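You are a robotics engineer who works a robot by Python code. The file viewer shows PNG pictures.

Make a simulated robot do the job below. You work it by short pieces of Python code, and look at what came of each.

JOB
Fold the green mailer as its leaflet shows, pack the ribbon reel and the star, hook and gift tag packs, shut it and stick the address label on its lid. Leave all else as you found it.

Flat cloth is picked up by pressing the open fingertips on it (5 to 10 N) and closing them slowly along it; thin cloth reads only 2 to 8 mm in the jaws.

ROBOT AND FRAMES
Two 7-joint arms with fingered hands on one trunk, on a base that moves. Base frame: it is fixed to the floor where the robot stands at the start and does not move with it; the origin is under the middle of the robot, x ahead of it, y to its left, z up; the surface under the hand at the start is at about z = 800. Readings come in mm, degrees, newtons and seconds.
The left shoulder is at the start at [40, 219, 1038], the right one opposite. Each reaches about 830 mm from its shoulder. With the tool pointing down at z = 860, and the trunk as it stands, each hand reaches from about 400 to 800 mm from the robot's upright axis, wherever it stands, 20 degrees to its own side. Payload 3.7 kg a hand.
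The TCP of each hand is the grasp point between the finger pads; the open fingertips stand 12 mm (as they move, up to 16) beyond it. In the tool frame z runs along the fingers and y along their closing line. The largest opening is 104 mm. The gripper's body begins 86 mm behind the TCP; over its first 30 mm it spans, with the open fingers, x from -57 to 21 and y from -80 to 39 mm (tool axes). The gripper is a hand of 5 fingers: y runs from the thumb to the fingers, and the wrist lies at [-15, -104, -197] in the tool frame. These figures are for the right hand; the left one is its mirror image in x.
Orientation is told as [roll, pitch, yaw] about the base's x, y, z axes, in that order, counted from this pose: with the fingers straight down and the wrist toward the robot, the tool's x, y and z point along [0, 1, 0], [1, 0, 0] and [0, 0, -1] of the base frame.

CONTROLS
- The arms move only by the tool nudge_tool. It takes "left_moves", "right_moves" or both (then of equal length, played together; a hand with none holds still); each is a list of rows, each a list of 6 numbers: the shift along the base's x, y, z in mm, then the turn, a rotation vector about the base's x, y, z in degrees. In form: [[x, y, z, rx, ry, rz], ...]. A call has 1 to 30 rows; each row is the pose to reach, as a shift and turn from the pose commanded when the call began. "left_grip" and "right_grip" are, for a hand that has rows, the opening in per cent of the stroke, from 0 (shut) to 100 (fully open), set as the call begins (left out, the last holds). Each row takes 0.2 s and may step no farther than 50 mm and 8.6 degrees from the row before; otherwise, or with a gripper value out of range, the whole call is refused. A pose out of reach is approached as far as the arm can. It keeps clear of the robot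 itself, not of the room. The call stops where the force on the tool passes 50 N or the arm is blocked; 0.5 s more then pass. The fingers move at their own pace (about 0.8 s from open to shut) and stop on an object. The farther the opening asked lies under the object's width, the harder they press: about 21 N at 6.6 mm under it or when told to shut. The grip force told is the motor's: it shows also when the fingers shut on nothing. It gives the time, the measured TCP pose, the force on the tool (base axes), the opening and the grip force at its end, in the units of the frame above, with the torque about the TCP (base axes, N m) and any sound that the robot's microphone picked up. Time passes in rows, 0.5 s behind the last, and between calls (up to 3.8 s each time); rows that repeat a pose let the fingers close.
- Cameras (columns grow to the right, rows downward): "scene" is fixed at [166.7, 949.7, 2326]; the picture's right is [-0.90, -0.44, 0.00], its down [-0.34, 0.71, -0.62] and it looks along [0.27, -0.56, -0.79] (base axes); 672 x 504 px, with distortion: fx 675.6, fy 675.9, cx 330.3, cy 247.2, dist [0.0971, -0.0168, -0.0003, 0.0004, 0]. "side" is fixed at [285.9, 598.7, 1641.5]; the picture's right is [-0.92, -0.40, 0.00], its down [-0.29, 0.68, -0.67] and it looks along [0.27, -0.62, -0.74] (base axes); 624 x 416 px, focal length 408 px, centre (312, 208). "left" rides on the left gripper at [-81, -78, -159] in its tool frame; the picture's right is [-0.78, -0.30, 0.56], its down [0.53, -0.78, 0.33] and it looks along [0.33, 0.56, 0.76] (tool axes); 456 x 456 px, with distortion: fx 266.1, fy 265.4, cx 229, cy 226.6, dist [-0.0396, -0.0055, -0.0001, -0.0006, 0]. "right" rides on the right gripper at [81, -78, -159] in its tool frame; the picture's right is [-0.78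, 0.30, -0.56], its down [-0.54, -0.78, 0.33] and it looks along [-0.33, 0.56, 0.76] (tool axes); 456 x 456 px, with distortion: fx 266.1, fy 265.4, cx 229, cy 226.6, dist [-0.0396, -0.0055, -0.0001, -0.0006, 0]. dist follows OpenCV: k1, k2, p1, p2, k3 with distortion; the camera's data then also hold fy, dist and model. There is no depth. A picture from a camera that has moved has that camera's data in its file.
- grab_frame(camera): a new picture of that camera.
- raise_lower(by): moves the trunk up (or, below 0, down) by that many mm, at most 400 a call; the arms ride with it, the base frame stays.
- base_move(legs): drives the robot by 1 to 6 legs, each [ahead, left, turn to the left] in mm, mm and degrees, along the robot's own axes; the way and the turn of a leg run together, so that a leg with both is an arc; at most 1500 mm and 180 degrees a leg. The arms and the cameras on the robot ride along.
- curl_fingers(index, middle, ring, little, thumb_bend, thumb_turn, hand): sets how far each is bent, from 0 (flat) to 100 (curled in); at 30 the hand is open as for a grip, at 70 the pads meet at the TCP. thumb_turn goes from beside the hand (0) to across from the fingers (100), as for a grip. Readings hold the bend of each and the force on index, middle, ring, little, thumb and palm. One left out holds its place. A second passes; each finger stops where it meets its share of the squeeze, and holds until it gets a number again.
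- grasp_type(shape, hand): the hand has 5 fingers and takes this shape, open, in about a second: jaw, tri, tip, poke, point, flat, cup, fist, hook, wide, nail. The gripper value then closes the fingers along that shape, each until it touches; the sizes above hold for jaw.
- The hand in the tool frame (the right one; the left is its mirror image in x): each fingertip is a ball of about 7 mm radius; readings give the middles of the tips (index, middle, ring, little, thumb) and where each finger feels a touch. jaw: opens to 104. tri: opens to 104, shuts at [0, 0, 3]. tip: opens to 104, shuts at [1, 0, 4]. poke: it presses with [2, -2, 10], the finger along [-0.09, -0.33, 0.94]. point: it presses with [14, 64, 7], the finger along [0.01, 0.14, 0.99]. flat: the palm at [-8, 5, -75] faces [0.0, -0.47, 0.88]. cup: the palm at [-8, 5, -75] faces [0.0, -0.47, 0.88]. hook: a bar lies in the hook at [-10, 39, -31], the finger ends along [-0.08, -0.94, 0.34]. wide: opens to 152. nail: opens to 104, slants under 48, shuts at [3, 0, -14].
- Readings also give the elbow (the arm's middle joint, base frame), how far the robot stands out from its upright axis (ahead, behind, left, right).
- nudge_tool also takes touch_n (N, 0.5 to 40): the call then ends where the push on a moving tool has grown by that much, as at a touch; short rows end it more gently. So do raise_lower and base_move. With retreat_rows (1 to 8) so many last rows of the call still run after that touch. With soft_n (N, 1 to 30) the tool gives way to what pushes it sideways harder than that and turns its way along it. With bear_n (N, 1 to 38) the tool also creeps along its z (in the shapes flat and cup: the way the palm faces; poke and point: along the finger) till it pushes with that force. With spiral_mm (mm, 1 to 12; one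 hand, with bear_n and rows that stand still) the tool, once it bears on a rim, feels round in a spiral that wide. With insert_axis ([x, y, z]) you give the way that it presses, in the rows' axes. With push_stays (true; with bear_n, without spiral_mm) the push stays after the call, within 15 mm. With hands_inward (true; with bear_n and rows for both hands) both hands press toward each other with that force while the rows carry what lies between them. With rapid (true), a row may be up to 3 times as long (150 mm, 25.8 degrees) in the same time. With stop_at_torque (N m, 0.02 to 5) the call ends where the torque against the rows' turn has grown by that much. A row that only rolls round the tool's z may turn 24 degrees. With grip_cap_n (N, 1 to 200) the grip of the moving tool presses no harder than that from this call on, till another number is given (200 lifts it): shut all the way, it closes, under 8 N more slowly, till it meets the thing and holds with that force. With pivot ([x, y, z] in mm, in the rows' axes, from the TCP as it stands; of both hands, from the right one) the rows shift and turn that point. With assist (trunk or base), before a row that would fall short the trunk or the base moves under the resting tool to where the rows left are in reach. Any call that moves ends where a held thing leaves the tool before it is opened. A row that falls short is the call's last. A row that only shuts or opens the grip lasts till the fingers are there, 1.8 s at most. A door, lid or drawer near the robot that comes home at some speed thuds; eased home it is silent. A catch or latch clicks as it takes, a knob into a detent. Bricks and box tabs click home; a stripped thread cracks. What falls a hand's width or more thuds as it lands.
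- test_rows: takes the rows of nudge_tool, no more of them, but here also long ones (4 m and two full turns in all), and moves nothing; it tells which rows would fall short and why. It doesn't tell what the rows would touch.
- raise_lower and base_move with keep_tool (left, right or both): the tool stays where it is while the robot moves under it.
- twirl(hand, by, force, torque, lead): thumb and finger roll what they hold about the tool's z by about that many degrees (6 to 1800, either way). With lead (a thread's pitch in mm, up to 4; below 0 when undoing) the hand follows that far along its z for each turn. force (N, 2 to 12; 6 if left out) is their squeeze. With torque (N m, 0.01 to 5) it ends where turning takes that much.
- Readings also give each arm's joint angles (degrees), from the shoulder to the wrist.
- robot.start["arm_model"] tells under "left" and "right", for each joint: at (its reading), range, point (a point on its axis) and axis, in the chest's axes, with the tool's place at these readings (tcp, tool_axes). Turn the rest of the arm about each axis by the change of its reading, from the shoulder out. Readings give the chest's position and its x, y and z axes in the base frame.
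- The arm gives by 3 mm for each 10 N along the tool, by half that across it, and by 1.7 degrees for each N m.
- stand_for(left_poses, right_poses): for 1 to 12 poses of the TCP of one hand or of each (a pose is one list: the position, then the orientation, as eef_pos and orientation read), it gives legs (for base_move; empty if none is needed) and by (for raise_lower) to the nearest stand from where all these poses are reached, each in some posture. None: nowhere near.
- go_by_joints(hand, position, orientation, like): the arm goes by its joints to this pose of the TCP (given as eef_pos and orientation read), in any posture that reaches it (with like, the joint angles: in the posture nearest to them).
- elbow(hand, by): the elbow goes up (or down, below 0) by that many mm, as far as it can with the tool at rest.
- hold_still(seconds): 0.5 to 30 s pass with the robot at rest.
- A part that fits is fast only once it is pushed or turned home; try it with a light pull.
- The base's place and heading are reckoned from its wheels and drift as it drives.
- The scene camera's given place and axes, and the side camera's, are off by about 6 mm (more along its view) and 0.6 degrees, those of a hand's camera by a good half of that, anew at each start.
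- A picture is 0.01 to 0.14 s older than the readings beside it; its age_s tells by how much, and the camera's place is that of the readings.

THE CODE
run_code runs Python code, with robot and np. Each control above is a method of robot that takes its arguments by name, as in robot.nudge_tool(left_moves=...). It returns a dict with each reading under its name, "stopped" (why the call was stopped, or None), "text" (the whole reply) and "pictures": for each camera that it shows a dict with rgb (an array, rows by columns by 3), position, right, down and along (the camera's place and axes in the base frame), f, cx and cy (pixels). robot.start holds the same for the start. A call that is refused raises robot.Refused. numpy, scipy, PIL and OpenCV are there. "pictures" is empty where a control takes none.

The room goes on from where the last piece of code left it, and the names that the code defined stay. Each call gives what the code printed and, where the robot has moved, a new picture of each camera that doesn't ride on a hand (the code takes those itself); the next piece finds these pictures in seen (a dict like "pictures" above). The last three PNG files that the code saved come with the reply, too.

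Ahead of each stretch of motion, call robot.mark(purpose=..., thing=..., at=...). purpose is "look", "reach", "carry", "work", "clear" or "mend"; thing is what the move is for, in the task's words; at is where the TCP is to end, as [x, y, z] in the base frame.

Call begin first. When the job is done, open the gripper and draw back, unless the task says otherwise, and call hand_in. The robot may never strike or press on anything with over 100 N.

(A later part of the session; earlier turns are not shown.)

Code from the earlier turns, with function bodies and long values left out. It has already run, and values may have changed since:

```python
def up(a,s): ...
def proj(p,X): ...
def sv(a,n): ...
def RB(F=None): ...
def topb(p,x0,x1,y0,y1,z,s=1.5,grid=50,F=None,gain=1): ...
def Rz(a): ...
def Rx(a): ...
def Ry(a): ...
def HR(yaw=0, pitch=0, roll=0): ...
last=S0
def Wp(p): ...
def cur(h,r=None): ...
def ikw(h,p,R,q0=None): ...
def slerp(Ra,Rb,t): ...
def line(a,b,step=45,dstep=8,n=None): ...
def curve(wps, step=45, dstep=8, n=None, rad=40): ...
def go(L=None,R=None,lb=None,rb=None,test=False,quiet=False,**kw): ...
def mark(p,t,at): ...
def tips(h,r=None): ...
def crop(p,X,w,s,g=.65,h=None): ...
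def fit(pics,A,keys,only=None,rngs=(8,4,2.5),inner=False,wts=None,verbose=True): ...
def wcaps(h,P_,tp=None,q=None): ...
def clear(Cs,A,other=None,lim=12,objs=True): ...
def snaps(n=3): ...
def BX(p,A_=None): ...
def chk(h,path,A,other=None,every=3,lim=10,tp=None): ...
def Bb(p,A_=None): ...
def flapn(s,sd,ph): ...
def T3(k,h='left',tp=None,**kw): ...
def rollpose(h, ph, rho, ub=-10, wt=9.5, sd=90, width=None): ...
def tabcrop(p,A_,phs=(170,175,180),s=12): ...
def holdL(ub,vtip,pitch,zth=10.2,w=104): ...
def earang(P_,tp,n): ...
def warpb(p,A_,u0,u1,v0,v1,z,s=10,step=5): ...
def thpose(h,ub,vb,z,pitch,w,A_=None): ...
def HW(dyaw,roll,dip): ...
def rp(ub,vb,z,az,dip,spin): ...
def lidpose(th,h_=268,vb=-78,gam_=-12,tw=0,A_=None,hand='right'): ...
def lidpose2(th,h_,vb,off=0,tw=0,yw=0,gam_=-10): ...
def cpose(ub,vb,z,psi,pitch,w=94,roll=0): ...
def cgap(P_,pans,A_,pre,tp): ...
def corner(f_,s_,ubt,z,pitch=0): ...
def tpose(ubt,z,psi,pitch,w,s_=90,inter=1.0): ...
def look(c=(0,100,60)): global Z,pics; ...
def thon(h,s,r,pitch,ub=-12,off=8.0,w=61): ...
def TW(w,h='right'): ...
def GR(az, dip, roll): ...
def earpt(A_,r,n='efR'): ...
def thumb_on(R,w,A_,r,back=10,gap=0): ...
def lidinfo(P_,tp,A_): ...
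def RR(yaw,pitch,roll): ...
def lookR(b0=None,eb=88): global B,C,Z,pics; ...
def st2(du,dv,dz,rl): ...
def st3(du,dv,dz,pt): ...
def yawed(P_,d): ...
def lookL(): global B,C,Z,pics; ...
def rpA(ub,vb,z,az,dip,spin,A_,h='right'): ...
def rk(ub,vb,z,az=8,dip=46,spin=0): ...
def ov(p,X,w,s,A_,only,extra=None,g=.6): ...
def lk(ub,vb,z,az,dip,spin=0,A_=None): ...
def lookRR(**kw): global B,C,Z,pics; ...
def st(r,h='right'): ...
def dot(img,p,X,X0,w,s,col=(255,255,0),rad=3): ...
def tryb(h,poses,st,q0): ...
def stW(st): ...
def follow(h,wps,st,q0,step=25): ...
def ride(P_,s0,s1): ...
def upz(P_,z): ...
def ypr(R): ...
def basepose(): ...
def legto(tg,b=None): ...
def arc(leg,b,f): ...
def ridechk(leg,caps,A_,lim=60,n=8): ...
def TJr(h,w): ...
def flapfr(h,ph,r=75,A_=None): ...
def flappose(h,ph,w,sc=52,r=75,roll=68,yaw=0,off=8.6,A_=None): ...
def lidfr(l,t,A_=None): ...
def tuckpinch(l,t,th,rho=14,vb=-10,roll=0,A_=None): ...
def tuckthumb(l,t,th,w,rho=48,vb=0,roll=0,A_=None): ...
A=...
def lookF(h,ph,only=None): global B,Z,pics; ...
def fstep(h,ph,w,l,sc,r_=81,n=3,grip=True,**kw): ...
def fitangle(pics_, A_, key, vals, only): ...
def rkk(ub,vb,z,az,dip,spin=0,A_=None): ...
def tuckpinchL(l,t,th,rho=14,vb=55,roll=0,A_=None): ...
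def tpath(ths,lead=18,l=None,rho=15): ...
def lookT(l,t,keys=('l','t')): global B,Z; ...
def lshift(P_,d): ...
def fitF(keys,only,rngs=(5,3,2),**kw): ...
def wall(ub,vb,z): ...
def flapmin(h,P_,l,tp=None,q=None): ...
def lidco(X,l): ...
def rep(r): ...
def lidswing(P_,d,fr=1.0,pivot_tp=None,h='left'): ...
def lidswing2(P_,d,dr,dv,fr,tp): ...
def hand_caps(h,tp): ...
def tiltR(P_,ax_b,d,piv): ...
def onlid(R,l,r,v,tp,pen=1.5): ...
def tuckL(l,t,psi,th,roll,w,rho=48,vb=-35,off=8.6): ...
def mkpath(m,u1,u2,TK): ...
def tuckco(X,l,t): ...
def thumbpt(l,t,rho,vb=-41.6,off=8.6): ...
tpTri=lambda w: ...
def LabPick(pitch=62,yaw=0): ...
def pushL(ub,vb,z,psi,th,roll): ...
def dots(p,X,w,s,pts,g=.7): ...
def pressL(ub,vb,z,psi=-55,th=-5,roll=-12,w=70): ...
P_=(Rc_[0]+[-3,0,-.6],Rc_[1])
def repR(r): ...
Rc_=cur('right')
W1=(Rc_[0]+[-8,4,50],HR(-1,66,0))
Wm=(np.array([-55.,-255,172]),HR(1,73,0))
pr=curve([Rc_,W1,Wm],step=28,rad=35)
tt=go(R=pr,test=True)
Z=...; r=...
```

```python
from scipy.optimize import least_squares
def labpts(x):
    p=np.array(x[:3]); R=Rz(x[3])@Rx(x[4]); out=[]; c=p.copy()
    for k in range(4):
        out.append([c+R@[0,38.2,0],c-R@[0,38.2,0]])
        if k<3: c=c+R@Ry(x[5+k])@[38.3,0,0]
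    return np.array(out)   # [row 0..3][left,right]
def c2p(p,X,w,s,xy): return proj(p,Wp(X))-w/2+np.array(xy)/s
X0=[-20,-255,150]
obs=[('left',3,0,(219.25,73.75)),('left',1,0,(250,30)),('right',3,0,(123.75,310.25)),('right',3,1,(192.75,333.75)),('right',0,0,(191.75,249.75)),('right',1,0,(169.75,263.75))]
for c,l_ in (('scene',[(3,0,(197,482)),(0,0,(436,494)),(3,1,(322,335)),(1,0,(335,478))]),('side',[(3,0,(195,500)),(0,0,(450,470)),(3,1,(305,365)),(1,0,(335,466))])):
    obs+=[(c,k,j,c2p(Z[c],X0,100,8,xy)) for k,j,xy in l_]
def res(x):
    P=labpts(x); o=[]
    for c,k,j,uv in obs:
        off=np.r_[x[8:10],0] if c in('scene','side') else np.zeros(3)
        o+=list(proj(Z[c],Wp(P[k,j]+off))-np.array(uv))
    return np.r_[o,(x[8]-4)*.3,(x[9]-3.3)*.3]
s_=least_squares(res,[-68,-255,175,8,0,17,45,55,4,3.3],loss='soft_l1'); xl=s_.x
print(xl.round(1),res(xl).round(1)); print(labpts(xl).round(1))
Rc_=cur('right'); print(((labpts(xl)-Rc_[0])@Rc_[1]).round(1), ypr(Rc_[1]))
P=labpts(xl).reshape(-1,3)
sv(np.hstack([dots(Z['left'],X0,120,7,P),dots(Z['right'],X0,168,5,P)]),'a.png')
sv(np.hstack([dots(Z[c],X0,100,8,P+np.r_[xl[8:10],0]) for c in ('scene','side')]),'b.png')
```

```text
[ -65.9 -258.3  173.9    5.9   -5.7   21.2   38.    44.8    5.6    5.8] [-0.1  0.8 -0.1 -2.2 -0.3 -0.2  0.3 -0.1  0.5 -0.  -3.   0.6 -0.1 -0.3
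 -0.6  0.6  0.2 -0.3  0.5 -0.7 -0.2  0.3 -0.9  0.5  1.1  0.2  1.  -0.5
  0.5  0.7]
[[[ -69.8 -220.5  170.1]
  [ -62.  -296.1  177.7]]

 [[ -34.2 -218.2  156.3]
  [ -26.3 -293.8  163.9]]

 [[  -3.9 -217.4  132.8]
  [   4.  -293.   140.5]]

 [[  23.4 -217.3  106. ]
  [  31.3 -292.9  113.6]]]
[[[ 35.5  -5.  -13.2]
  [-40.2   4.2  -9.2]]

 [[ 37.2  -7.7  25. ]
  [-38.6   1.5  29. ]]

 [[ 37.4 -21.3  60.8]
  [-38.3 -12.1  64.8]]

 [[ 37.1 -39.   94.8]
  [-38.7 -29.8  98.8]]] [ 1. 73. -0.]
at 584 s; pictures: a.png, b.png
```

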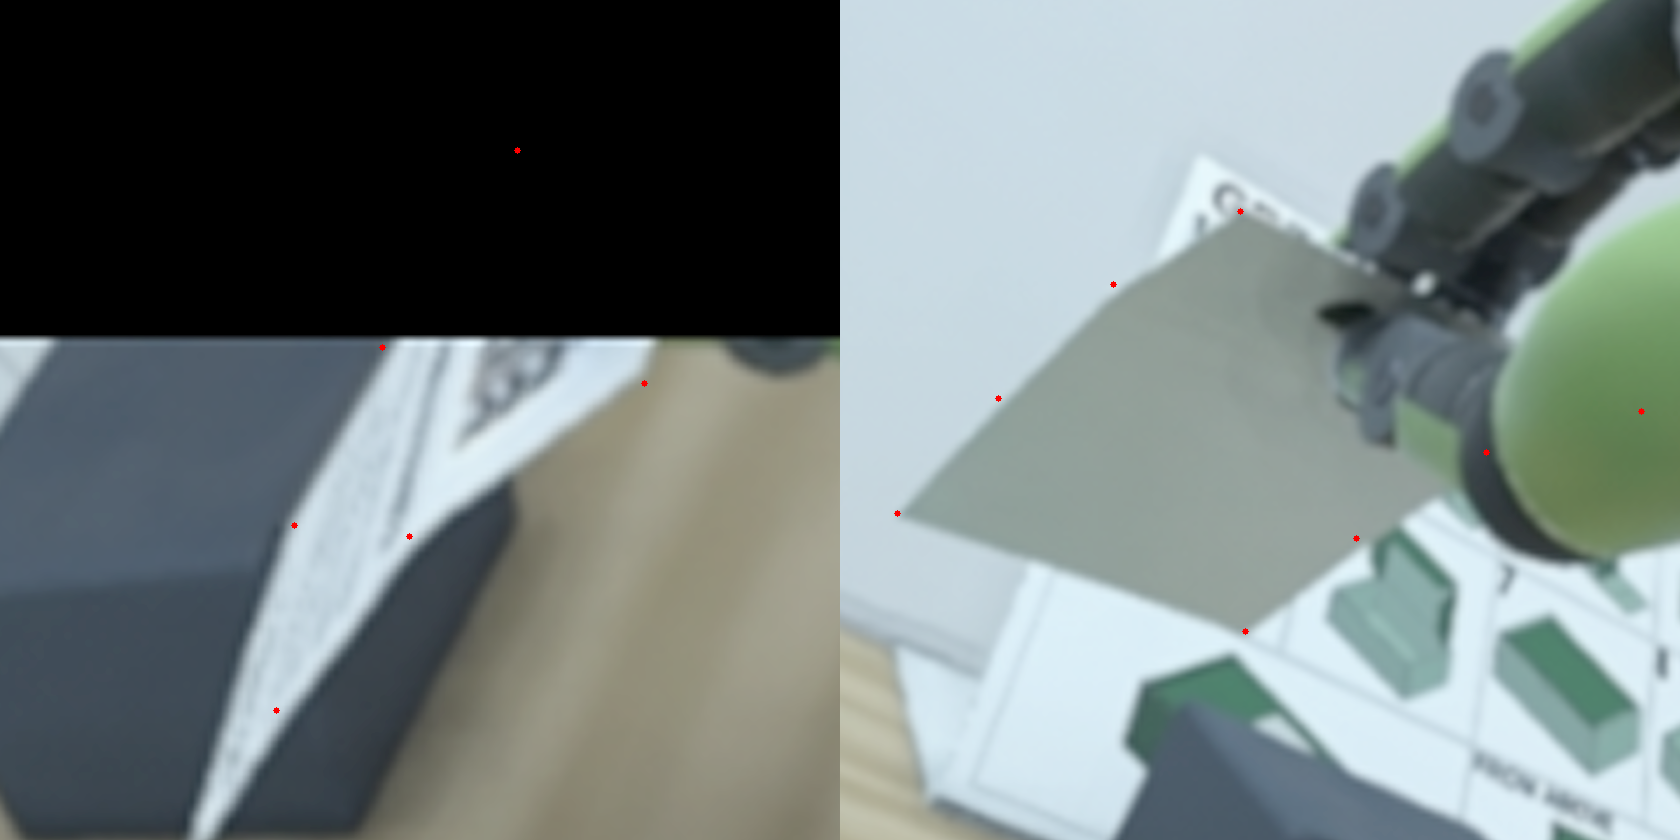

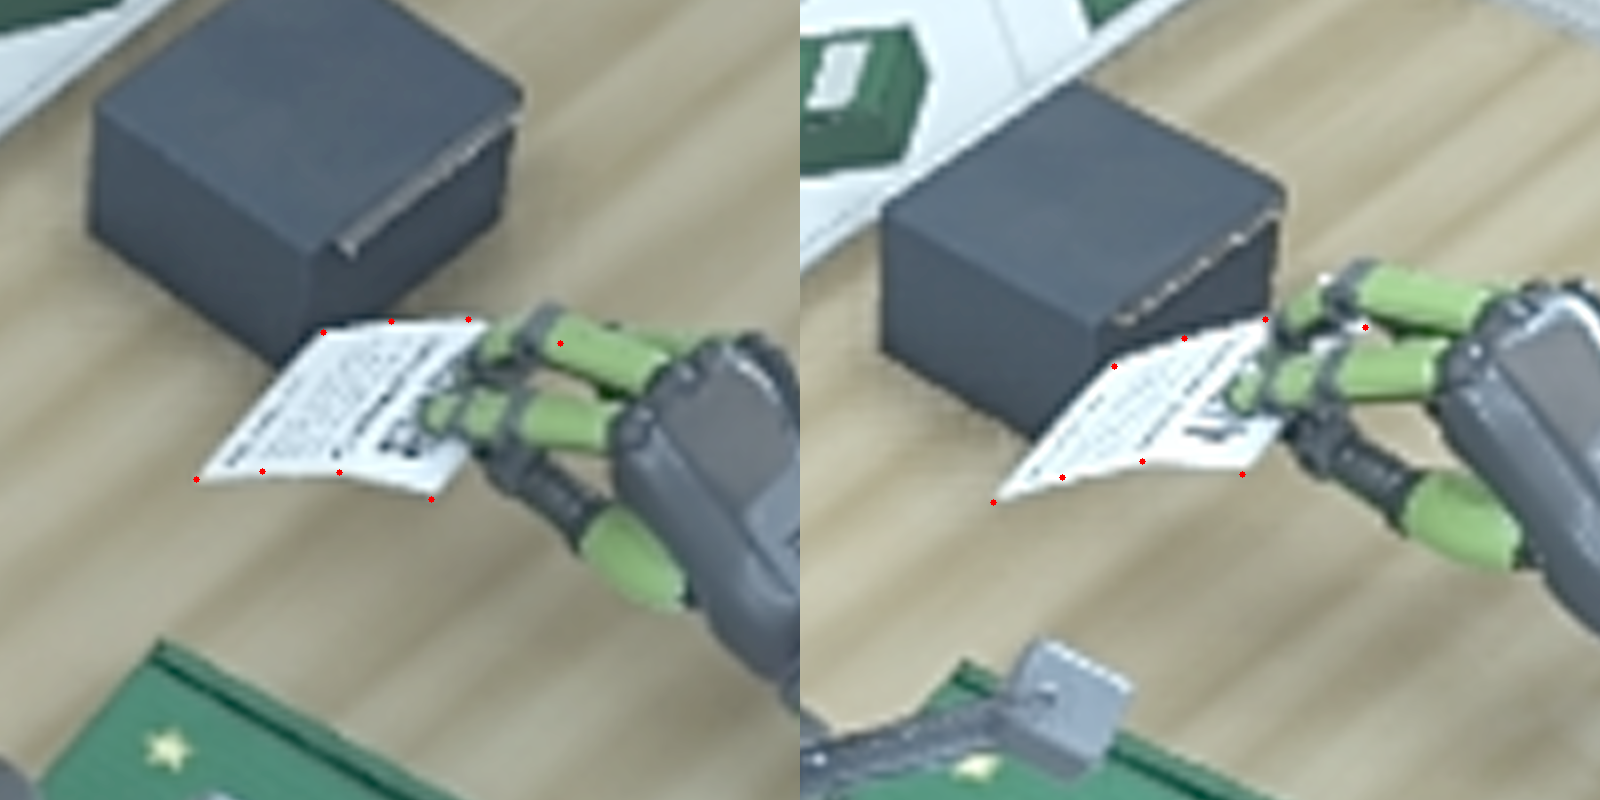

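```python
ob=[('scene',c2p(Z['scene'],X0,100,8,(508,468))),('side',c2p(Z['side'],X0,100,8,(520,440))),('right',c2p(Z['right'],X0,168,5,(535,405)))]
def rs(x): return np.concatenate([proj(Z[c],Wp(x+(np.r_[xl[8:10],0] if c!='right' else 0)))-uv for c,uv in ob])
s_=least_squares(rs,[-75,-250,155]); print('IP disc',s_.x.round(1),rs(s_.x).round(1),'tool',((s_.x-Rc_[0])@Rc_[1]).round(1))
print([(n,((a-Rc_[0])@Rc_[1]).round(1).tolist(),((b-Rc_[0])@Rc_[1]).round(1).tolist()) for n,a,b,r_ in wcaps('right',Rc_) if n[0]=='t'],last['right_fingertips'])
LT=(labpts(xl)-Rc_[0])@Rc_[1]     # label points in the tool frame
ax=LT[0,0]-LT[0,1]; ax/=np.linalg.norm(ax); d0=LT[1].mean(0)-LT[0].mean(0); d0/=np.linalg.norm(d0)
Ft=np.stack([d0,ax,np.cross(d0,ax)],1)
def labR(p0): return Rz(A['yaw'])@Ry(p0)@Ft.T
print([ (p0,ypr(labR(p0))) for p0 in (21,26,30)])
print([Bb(t).round(1).tolist() for t in tips('left')])
Bl=fit([Z['left']],A,['du','dv','yaw'],rngs=(4,3,2),only=['f','b'])
sv(np.hstack([topb(Z['left'],-200,20,-210,90,878,3,50),topb(Z['scene'],-200+4,20+4,-210+3.3,90+3.3,878,3,50)]),'a.png')
```

```text
IP disc [ -71.4 -251.   157.3] [-2.2  0.8 -2.5  2.3  1.5 -0.1] tool [  5.  -17.8 -11.4]
[('t1', [6.0, -25.0, -92.0], [4.0, -33.0, -66.0]), ('t2', [3.0, -38.0, -58.0], [1.0, -21.4, -22.7]), ('t3', [1.0, -21.4, -22.7], [-0.4, -6.6, 1.7])] [[8.6, 1.3, 4.2], [-8.5, 4.4, 3.6], [-25.2, -4.3, -65.2], [-37.0, -6.3, -71.5], [-0.4, -6.6, 1.7]]
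[(21, array([-15.,  72.,  19.])), (26, array([-10.,  67.,  14.])), (30, array([-8., 63., 11.]))]
[[29.0, 29.5, 123.8], [42.9, 38.4, 119.8], [57.1, 47.0, 120.5], [70.8, 56.1, 129.9], [-14.1, 102.0, 130.6]]
fit {'du': (-96.2, 0.5), 'dv': (-43.5, 2.1), 'yaw': (7.2, 0.3)} n [18] med 0.08
at 584 s; pictures: a.png
```

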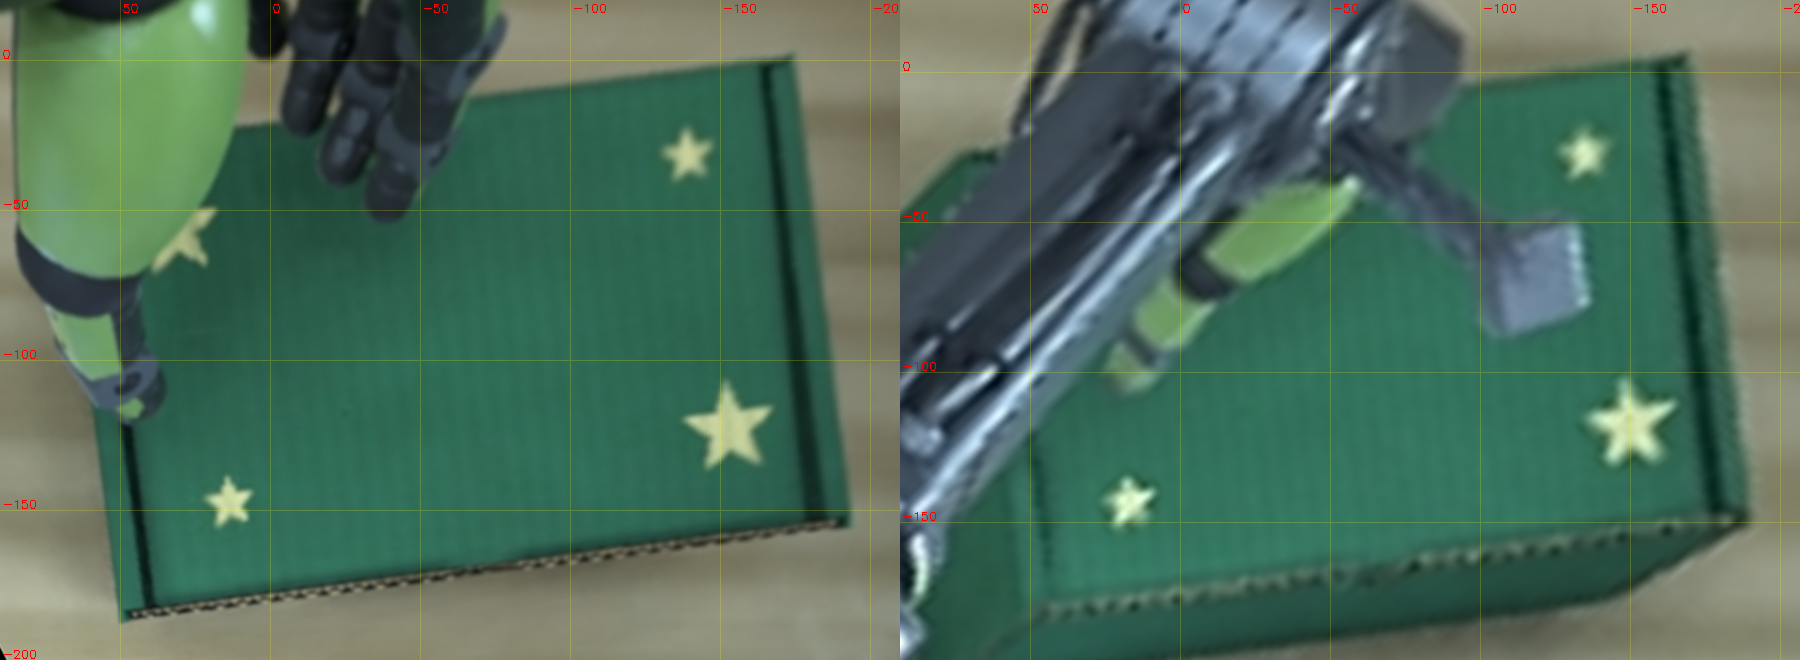

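```python
A.update(du=-93.3,dv=-61.3,yaw=7.7)
from scipy.optimize import brentq
def labshape(p0,rho):
    t2=t3=np.radians(p0)
    for _ in range(60):
        c2,c3=np.cos(t2),np.cos(t3)
        t2=np.radians(p0)+((1.5*c2+.5*c3)-rho*(c2+c3))/5.0; t3=t2+(.5-rho)*c3/3.4
    return 38.3*(np.cos(t2)+np.cos(t3)),38.3*(np.sin(t2)+np.sin(t3)),np.degrees([t2,t3])
B1t=LT[1].mean(0)
def labpose(rho,p0=25,far=(56.5,-19,79.3),up_=0):
    sp,h,_=labshape(p0,rho); R=labR(p0)
    return (BX([far[0]-sp,far[1],far[2]+h+up_])-R@B1t,R)
for rho in (0,.3,.6,.9,1.2,1.3,1.4): print(rho,np.round(labshape(25,rho)[2]),Bb(labpose(rho)[0]).round(1))
Rc_=cur('right'); Pa=labpose(0,up_=9)
mid=(lshift(Pa,(8,-70,12))[0],slerp(Rc_[1],Pa[1],.7))
pr=curve([Rc_,mid,Pa],step=30,rad=40); pr=pr[:-1]+line(pr[-2],pr[-1],n=2)
LC=wcaps('left',cur('left'),q=last['left_joint angles'])
q=last['right_joint angles']
for P_ in pr+[labpose(1.35)]:
    q,e,m,_=ikw('right',*P_,q); print(Bb(P_[0]).round(),'m%.0f'%m,clear(wcaps('right',P_,q=q),A,LC,lim=25))
tt=go(R=pr+[labpose(1.35)],test=True); print(tt[:60])
if tt.startswith('every row'):
    r=go(R=pr,quiet=True); repR(r)
    Z=snaps(6)
    Rc_=cur('right'); sp=labshape(25,0)[2]
    xe=np.r_[Rc_[0]+Rc_[1]@LT[0].mean(0),A['yaw'],0,25,sp]
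    P=labpts(xe).reshape(-1,3); X1=BX([10,-19,110])
    sv(np.hstack([dots(Z['left'],X1,228,4,P),dots(Z['right'],X1,182.4,5,P)]),'a.png')
    sv(np.hstack([dots(Z[c],X1,100,8,P+[4.8,4.5,0]) for c in ('scene','side')]),'b.png')
```

```text
0 [42. 47.] [-22.  -17.3 145.7]
0.3 [38. 40.] [-27.  -17.3 140.1]
0.6 [33. 31.] [-32.4 -17.3 132.6]
0.9 [27. 21.] [-37.5 -17.3 122.8]
1.2 [20.  9.] [-41.3 -17.3 111.1]
1.3 [18.  5.] [-42.1 -17.3 107. ]
1.4 [16.  1.] [-42.6 -17.3 102.9]
[   6. -172.  170.] m27 {}
[  -0. -146.  169.] m26 {}
[  -6. -121.  168.] m26 {}
[-12. -95. 166.] m27 {}
[-16. -69. 163.] m28 {}
[-19. -43. 159.] m30 {}
[-21. -30. 157.] m31 {}
[-22. -17. 155.] m30 {}
[-42. -17. 105.] m32 {'t2-f': 4.3, 't3-f': 8.0, 't2-l': 9.3, 't2-t': 9.3, 't3-l': 11.1, 't3-t': 11.1, 'i3-l': 22.2}
every row is in reach
right fingertips at the last pose, as 
587.0 None [-113.6  -80.5  155.8] 0.0 10.2 [4.8, 3.0, 0.1, 0.0, 7.9, 0.0] [-0.2 -0.1 -0.4] [0.01, 0.02, 0.01] [[8.0, -1.6, 2.9], [-10.7, -0.3, 2.0], None, None, [1.6, -1.7, 1.8]] []
at 587 s; pictures: scene, side, a.png, b.png
```

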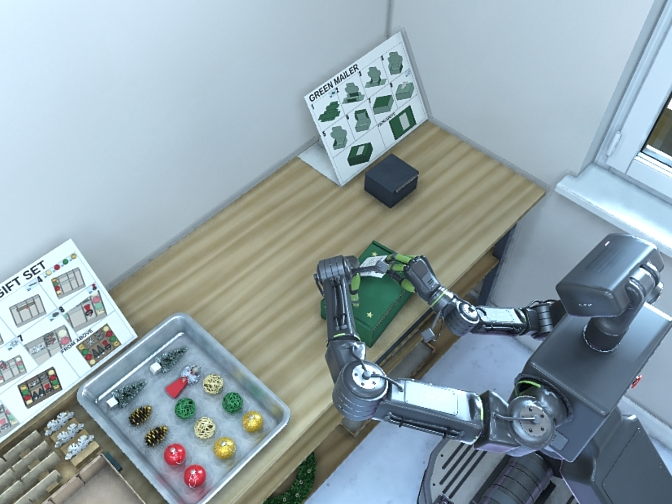

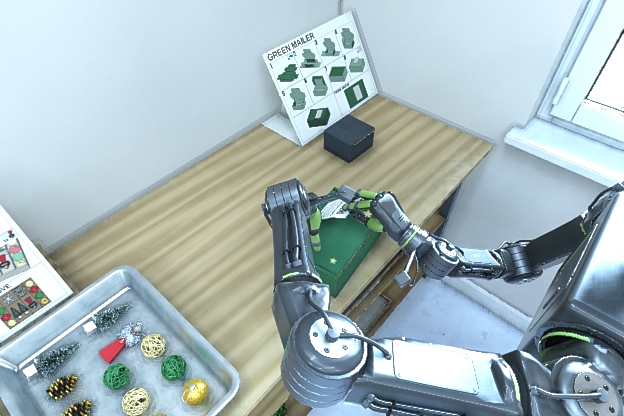

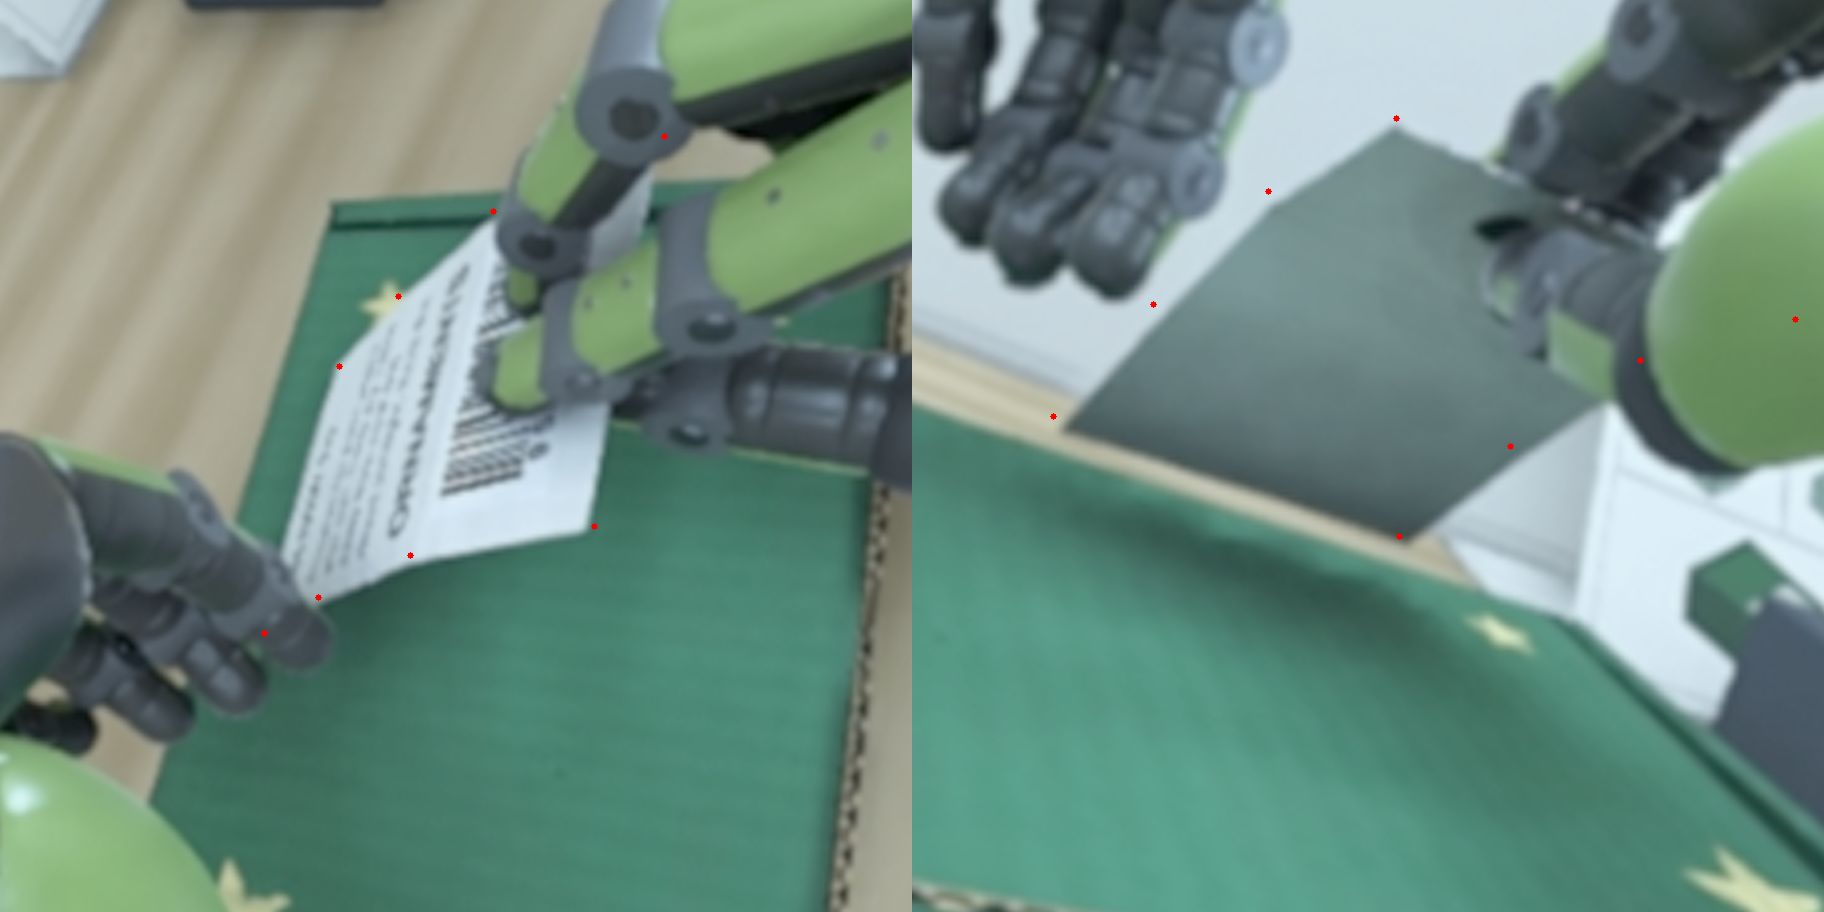

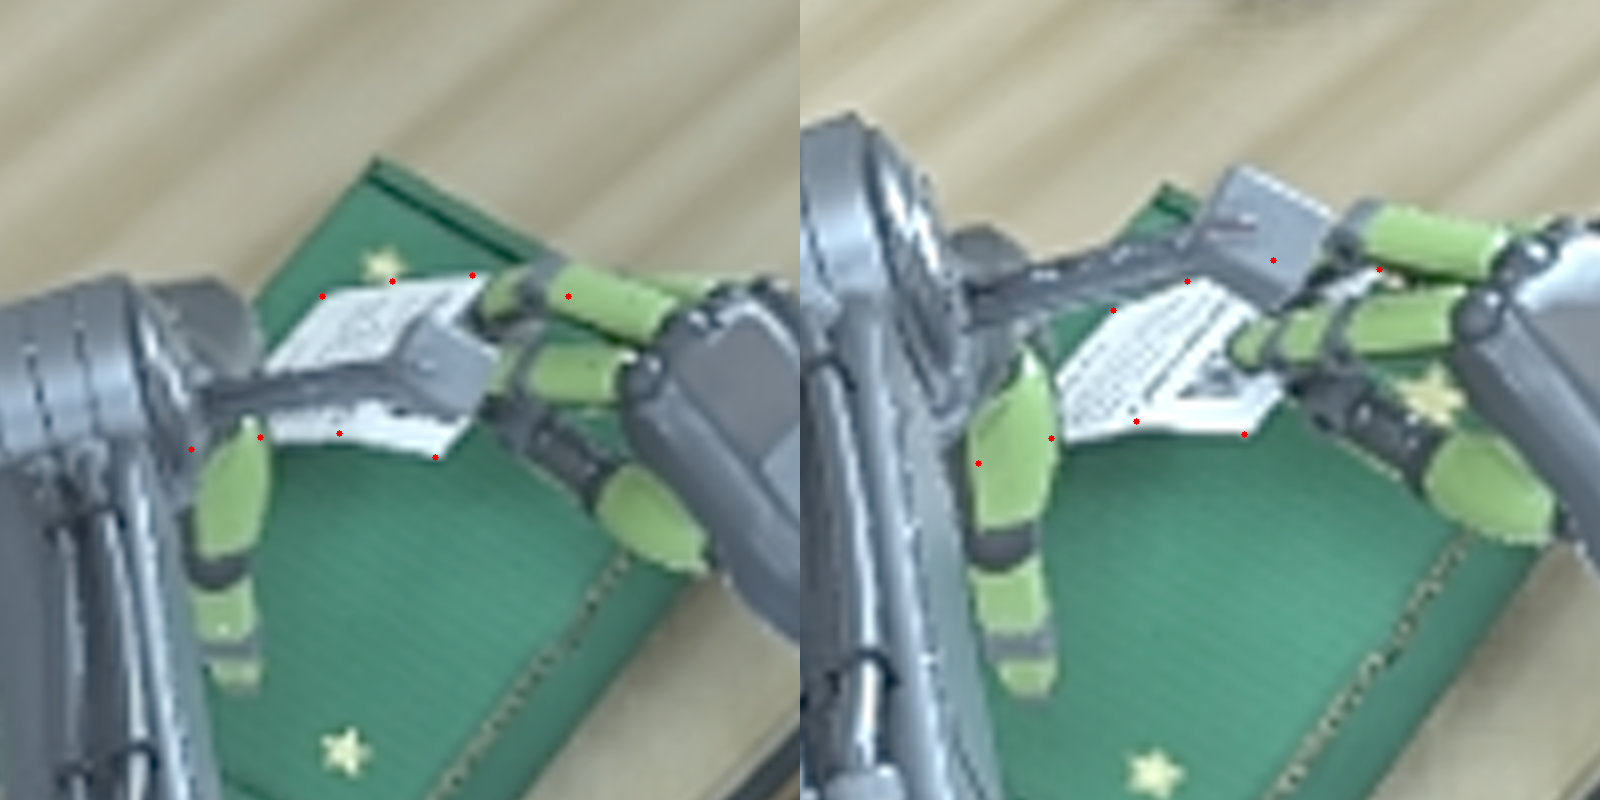

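```python
far=(57.3,-19,79.5)
pr=[labpose(rho,far=far) for rho in (0,.35,.65,.9,1.1,1.25,1.33)]
Lc=cur('left'); Pp=pressL(40,-17,97)
pl=[Lc]*3+curve([Lc,pressL(41,8,114),Pp],n=4,rad=15)
print(go(L=pl,R=pr,test=True)[:40],clear(wcaps('left',Pp,q=ikw('left',*Pp)[0]),A,wcaps('right',pr[-1],q=ikw('right',*pr[-1])[0]),lim=30))
mark('carry','address label: lay it on the lid',pr[-1][0])
r=go(L=pl,R=pr,quiet=True); repR(r); print(Bb(cur('right')[0]).round(1),[Bb(t).round(1).tolist() for t in tips('left')])
Z=snaps(6)
tgt=np.array([BX([u,v,z]) for u,z in((56.5,79.2),(-58.5,75.6)) for v in (19.2,-57.2)])
X1=BX([0,-19,90])
sv(np.hstack([dots(Z['left'],X1,228,4,tgt),dots(Z['right'],X1,228,4,tgt)]),'a.png')
sv(np.hstack([dots(Z[c],X1,100,8,tgt+[4,3.3,0]) for c in ('scene','side')]),'b.png')
```

```text
every row is in reach
left fingertips at {'m3-l': 11.3, 'r3-l': 11.7, 'i3-l': 15.9, 'l3-l': 20.6, 'l3-b': 22.5, 'm2-l': 22.6, 'r3-b': 23.6}
589.0 None [-131.4  -84.6  104.6] 0.0 10.2 [4.8, 3.0, 0.0, 0.0, 7.7, 0.0] [-0.3 -0.9 -0.1] [-0.01, 0.0, 0.0] [[7.3, -2.4, 3.2], [-10.0, 0.5, 2.5], None, None, [1.0, -1.7, 2.2]] []
[-40.9 -18.  104.6] [[23.9, -25.0, 101.9], [37.8, -16.3, 97.7], [52.1, -7.8, 98.4], [66.0, 1.3, 107.7], [-18.7, 47.8, 108.6]]
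at 589 s; pictures: scene, side, a.png, b.png
```

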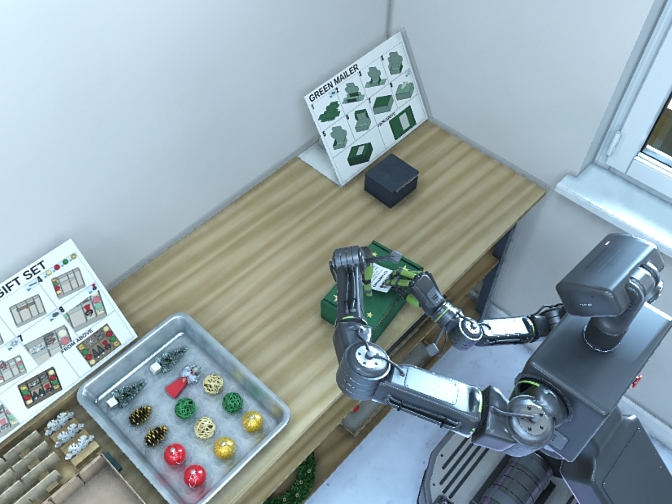

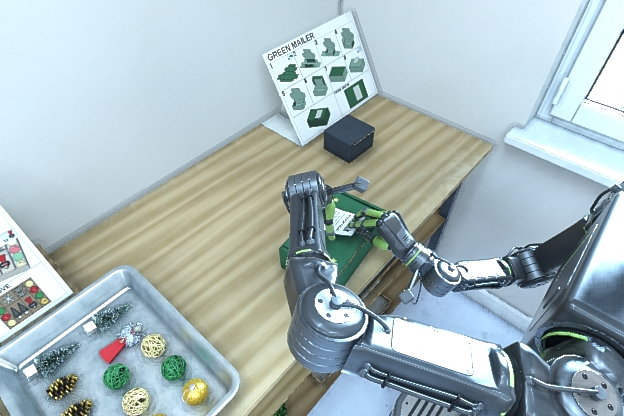

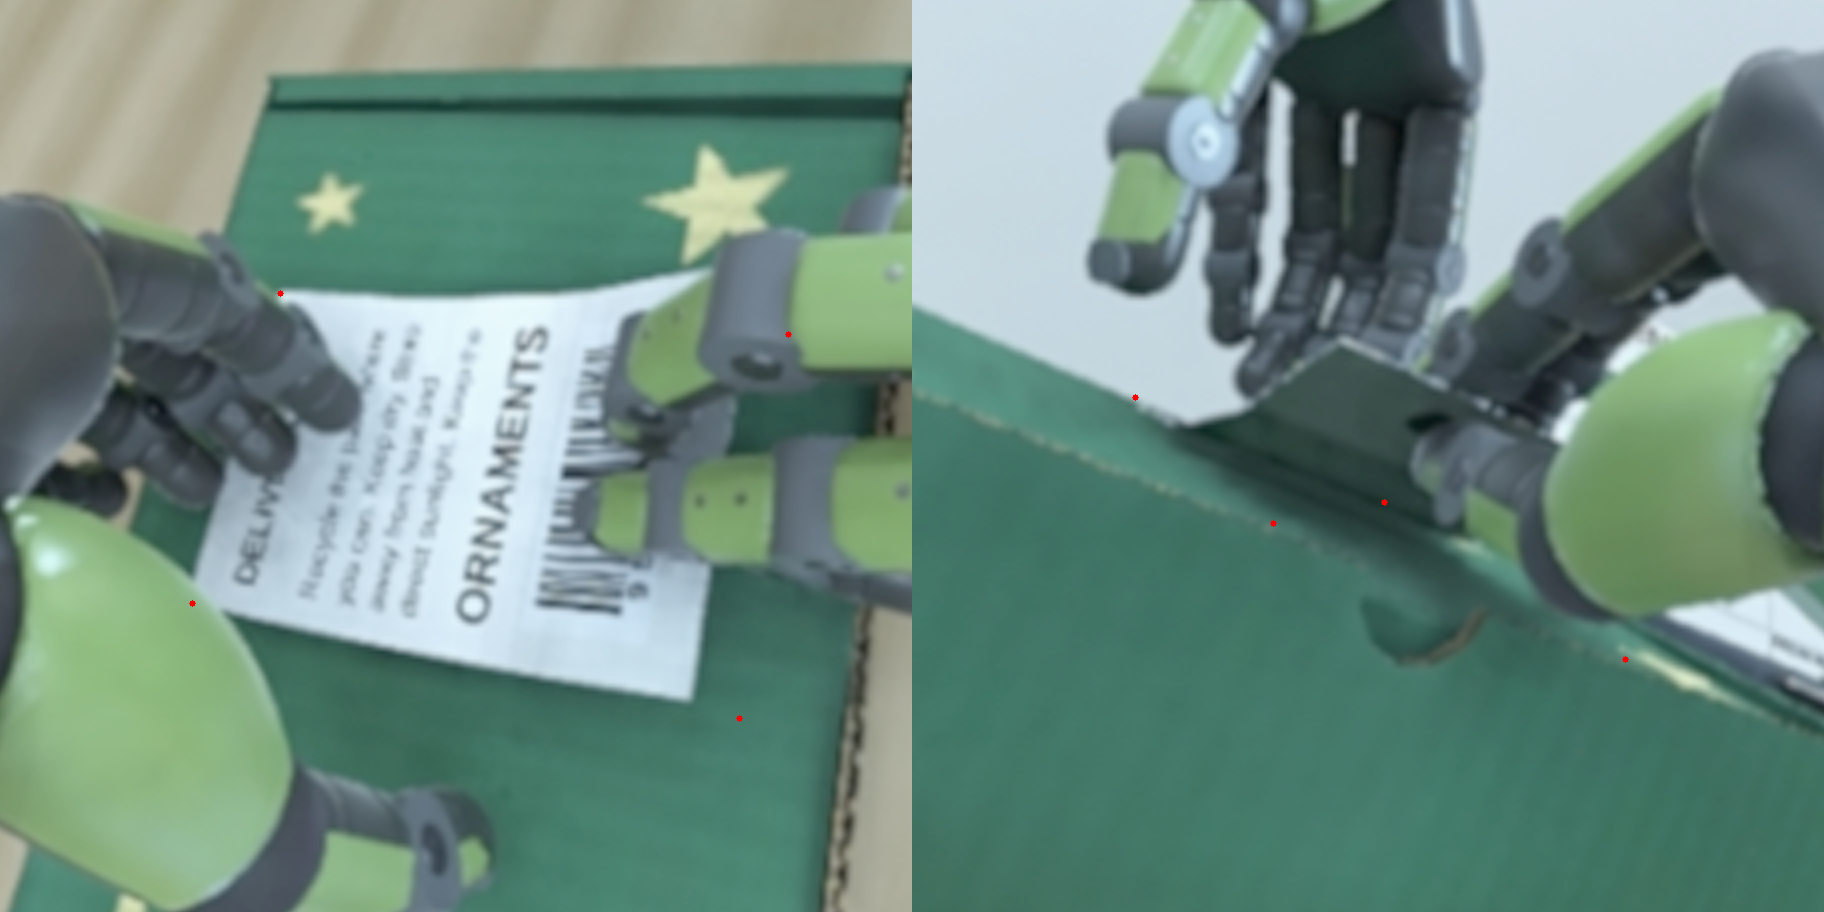

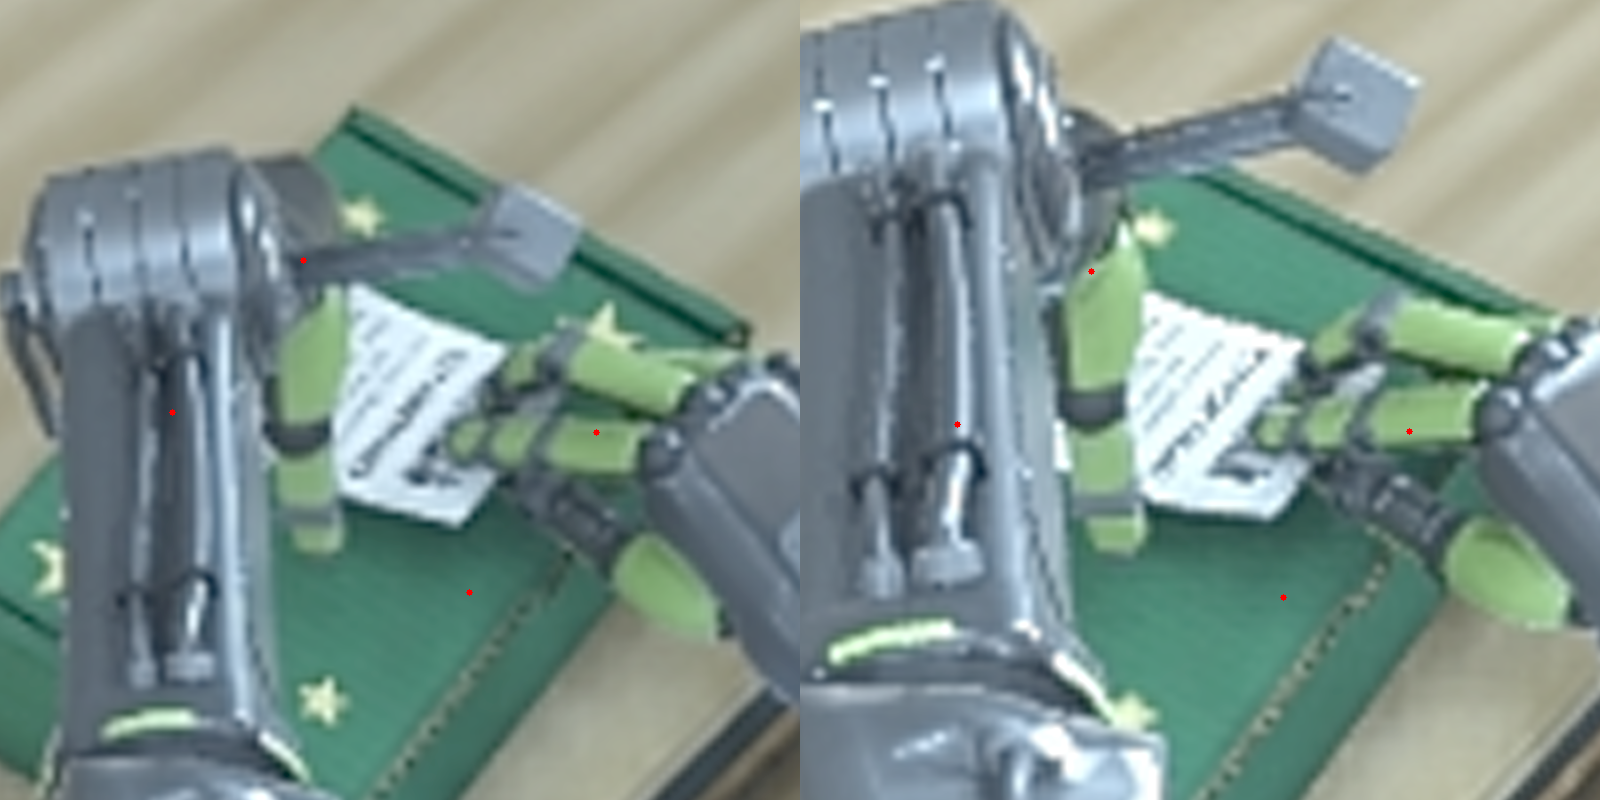

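```python
Lc=cur('left')
pl=[(Lc[0]+[0,0,-d],Lc[1]) for d in (5,9,11.5,13.5,15,16.5)]
mark('work','address label: press its far end onto the lid',pl[-2][0])
r=go(L=pl,quiet=True,touch_n=7)
def repL(r): print(r['t'],r['stopped'],r['left_finger forces'],np.round(np.array(r['left_ft_force'])@RB(),1),[Bb(t).round(1).tolist() for t in tips('left')],[l for l in r['text'].split('\n') if 'sound' in l])
repL(r); repR(r); Lcmd=pl[-1]
Z=snaps(6)
sv(np.hstack([dots(Z['left'],X1,228,4,tgt),dots(Z['right'],X1,182.4,5,tgt)]),'a.png')
```

```text
590.9 stopped in row 6 (left hand): the force on the tool changed by as much as was asked; the commanded pose now lies on the row's line, as far along as the tool got [0.0, 0.5, 1.4, 0.0, 0.0, 0.1] [-0.5  0.4  2.5] [[26.0, -25.2, 92.8], [39.6, -17.6, 89.6], [53.6, -8.0, 90.0], [68.0, 1.1, 99.0], [-16.7, 47.7, 99.0]] []
590.9 stopped in row 6 (left hand): the force on the tool changed by as much as was asked; the commanded pose now lies on the row's line, as far along as the tool got [-131.3  -84.7  104.8] 0.0 9.2 [4.8, 3.2, 0.1, 0.0, 7.8, 0.0] [-1.3  0.   0.3] [0.01, -0.01, 0.01] [[8.1, -2.1, 2.8], [-10.4, -1.2, 1.5], None, None, [0.5, -2.1, 1.8]] []
at 591 s; pictures: scene, side, a.png
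```

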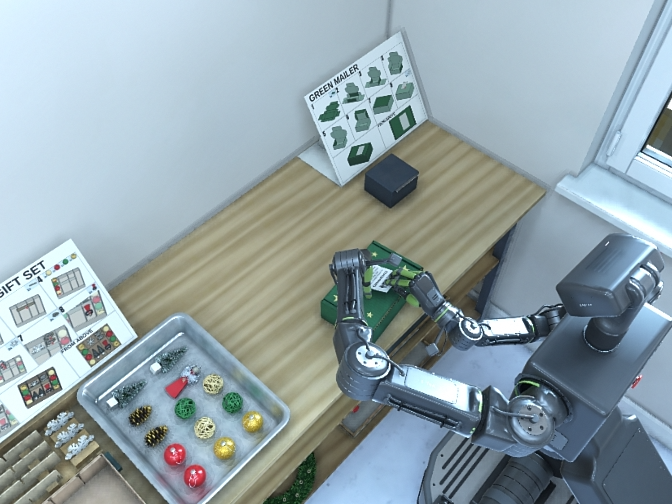

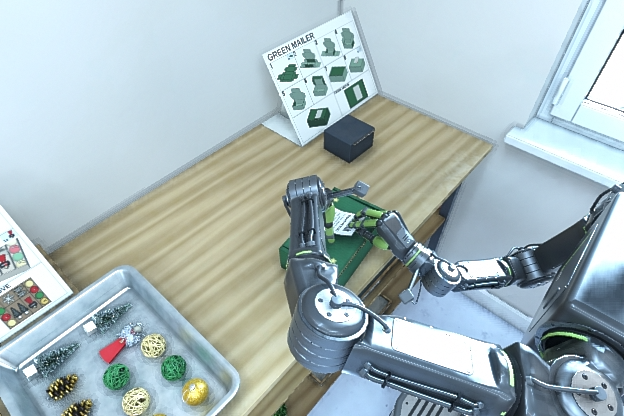

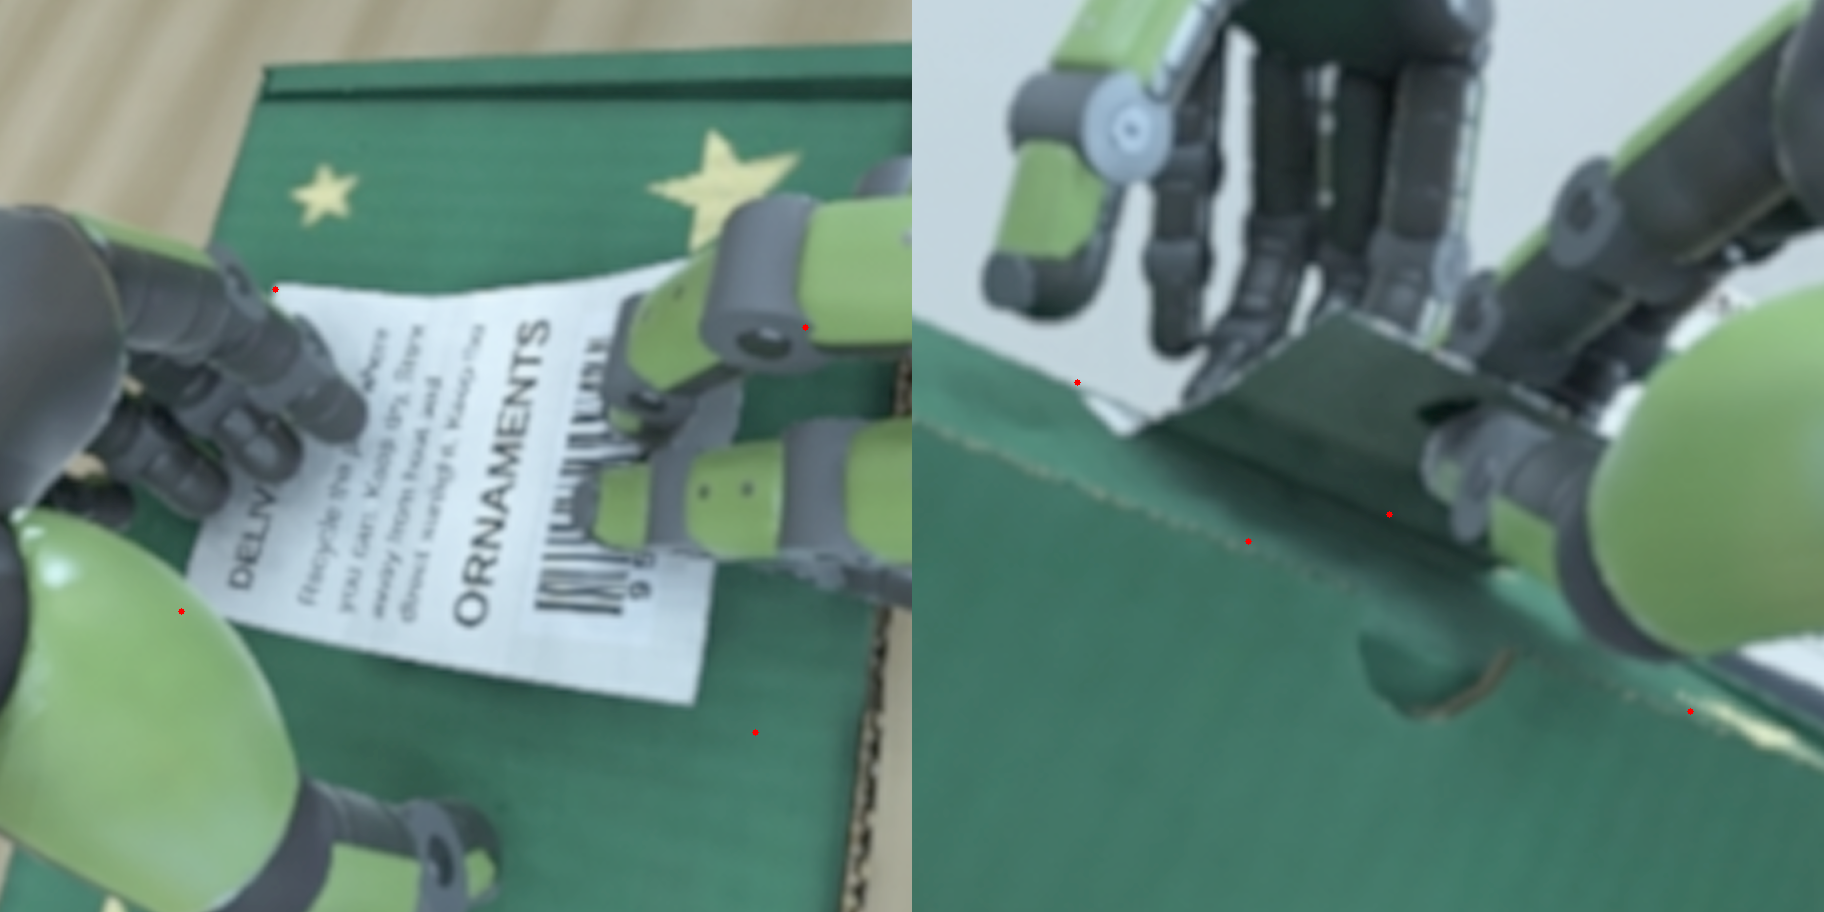

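```python
Lc=cur('left'); Rc_=cur('right')
pr=[lshift(Rc_,d) for d in ((0,0,1.5),(0,0,3.5),(-1,0,5),(-8,0,5.5),(-20,0,6),(-38,-3,9),(-60,-12,18))]
pl=[(Lc[0]+[0,0,-2.2],Lc[1])]*len(pr)
print(go(L=pl,R=pr,test=True)[:40],[clear(wcaps('right',P_,tp=tpTri(11)),A,lim=8) for P_ in pr[2:]])
mark('clear','address label',pr[-1][0])
r=go(L=pl,R=pr,quiet=True,right_grip=11)
repL(r); repR(r)
Z=snaps(6)
sv(np.hstack([dots(Z['left'],X1,228,4,tgt),dots(Z['right'],X1,182.4,5,tgt)]),'a.png')
```

```text
every row is in reach
left fingertips at [{'t2-f': 6.1}, {'t2-f': 6.1, 't3-f': 7.9}, {}, {}, {}]
593.5 None [0.0, 2.2, 4.0, 0.1, 0.0, 0.1] [-1.   1.4  5.8] [[24.8, -25.2, 92.0], [40.6, -17.1, 88.5], [51.9, -7.3, 88.1], [66.8, 1.1, 98.4], [-17.9, 47.6, 98.5]] []
593.5 None [-190.4 -104.2  123.8] 13.8 0.1 [0.0, 0.0, 0.0, 0.0, 0.5, 0.1] [-0.4 -0.4 -0.1] [0.0, 0.0, 0.01] [None, None, None, None, [0.1, -9.7, 2.4]] []
at 594 s; pictures: scene, side, a.png
```

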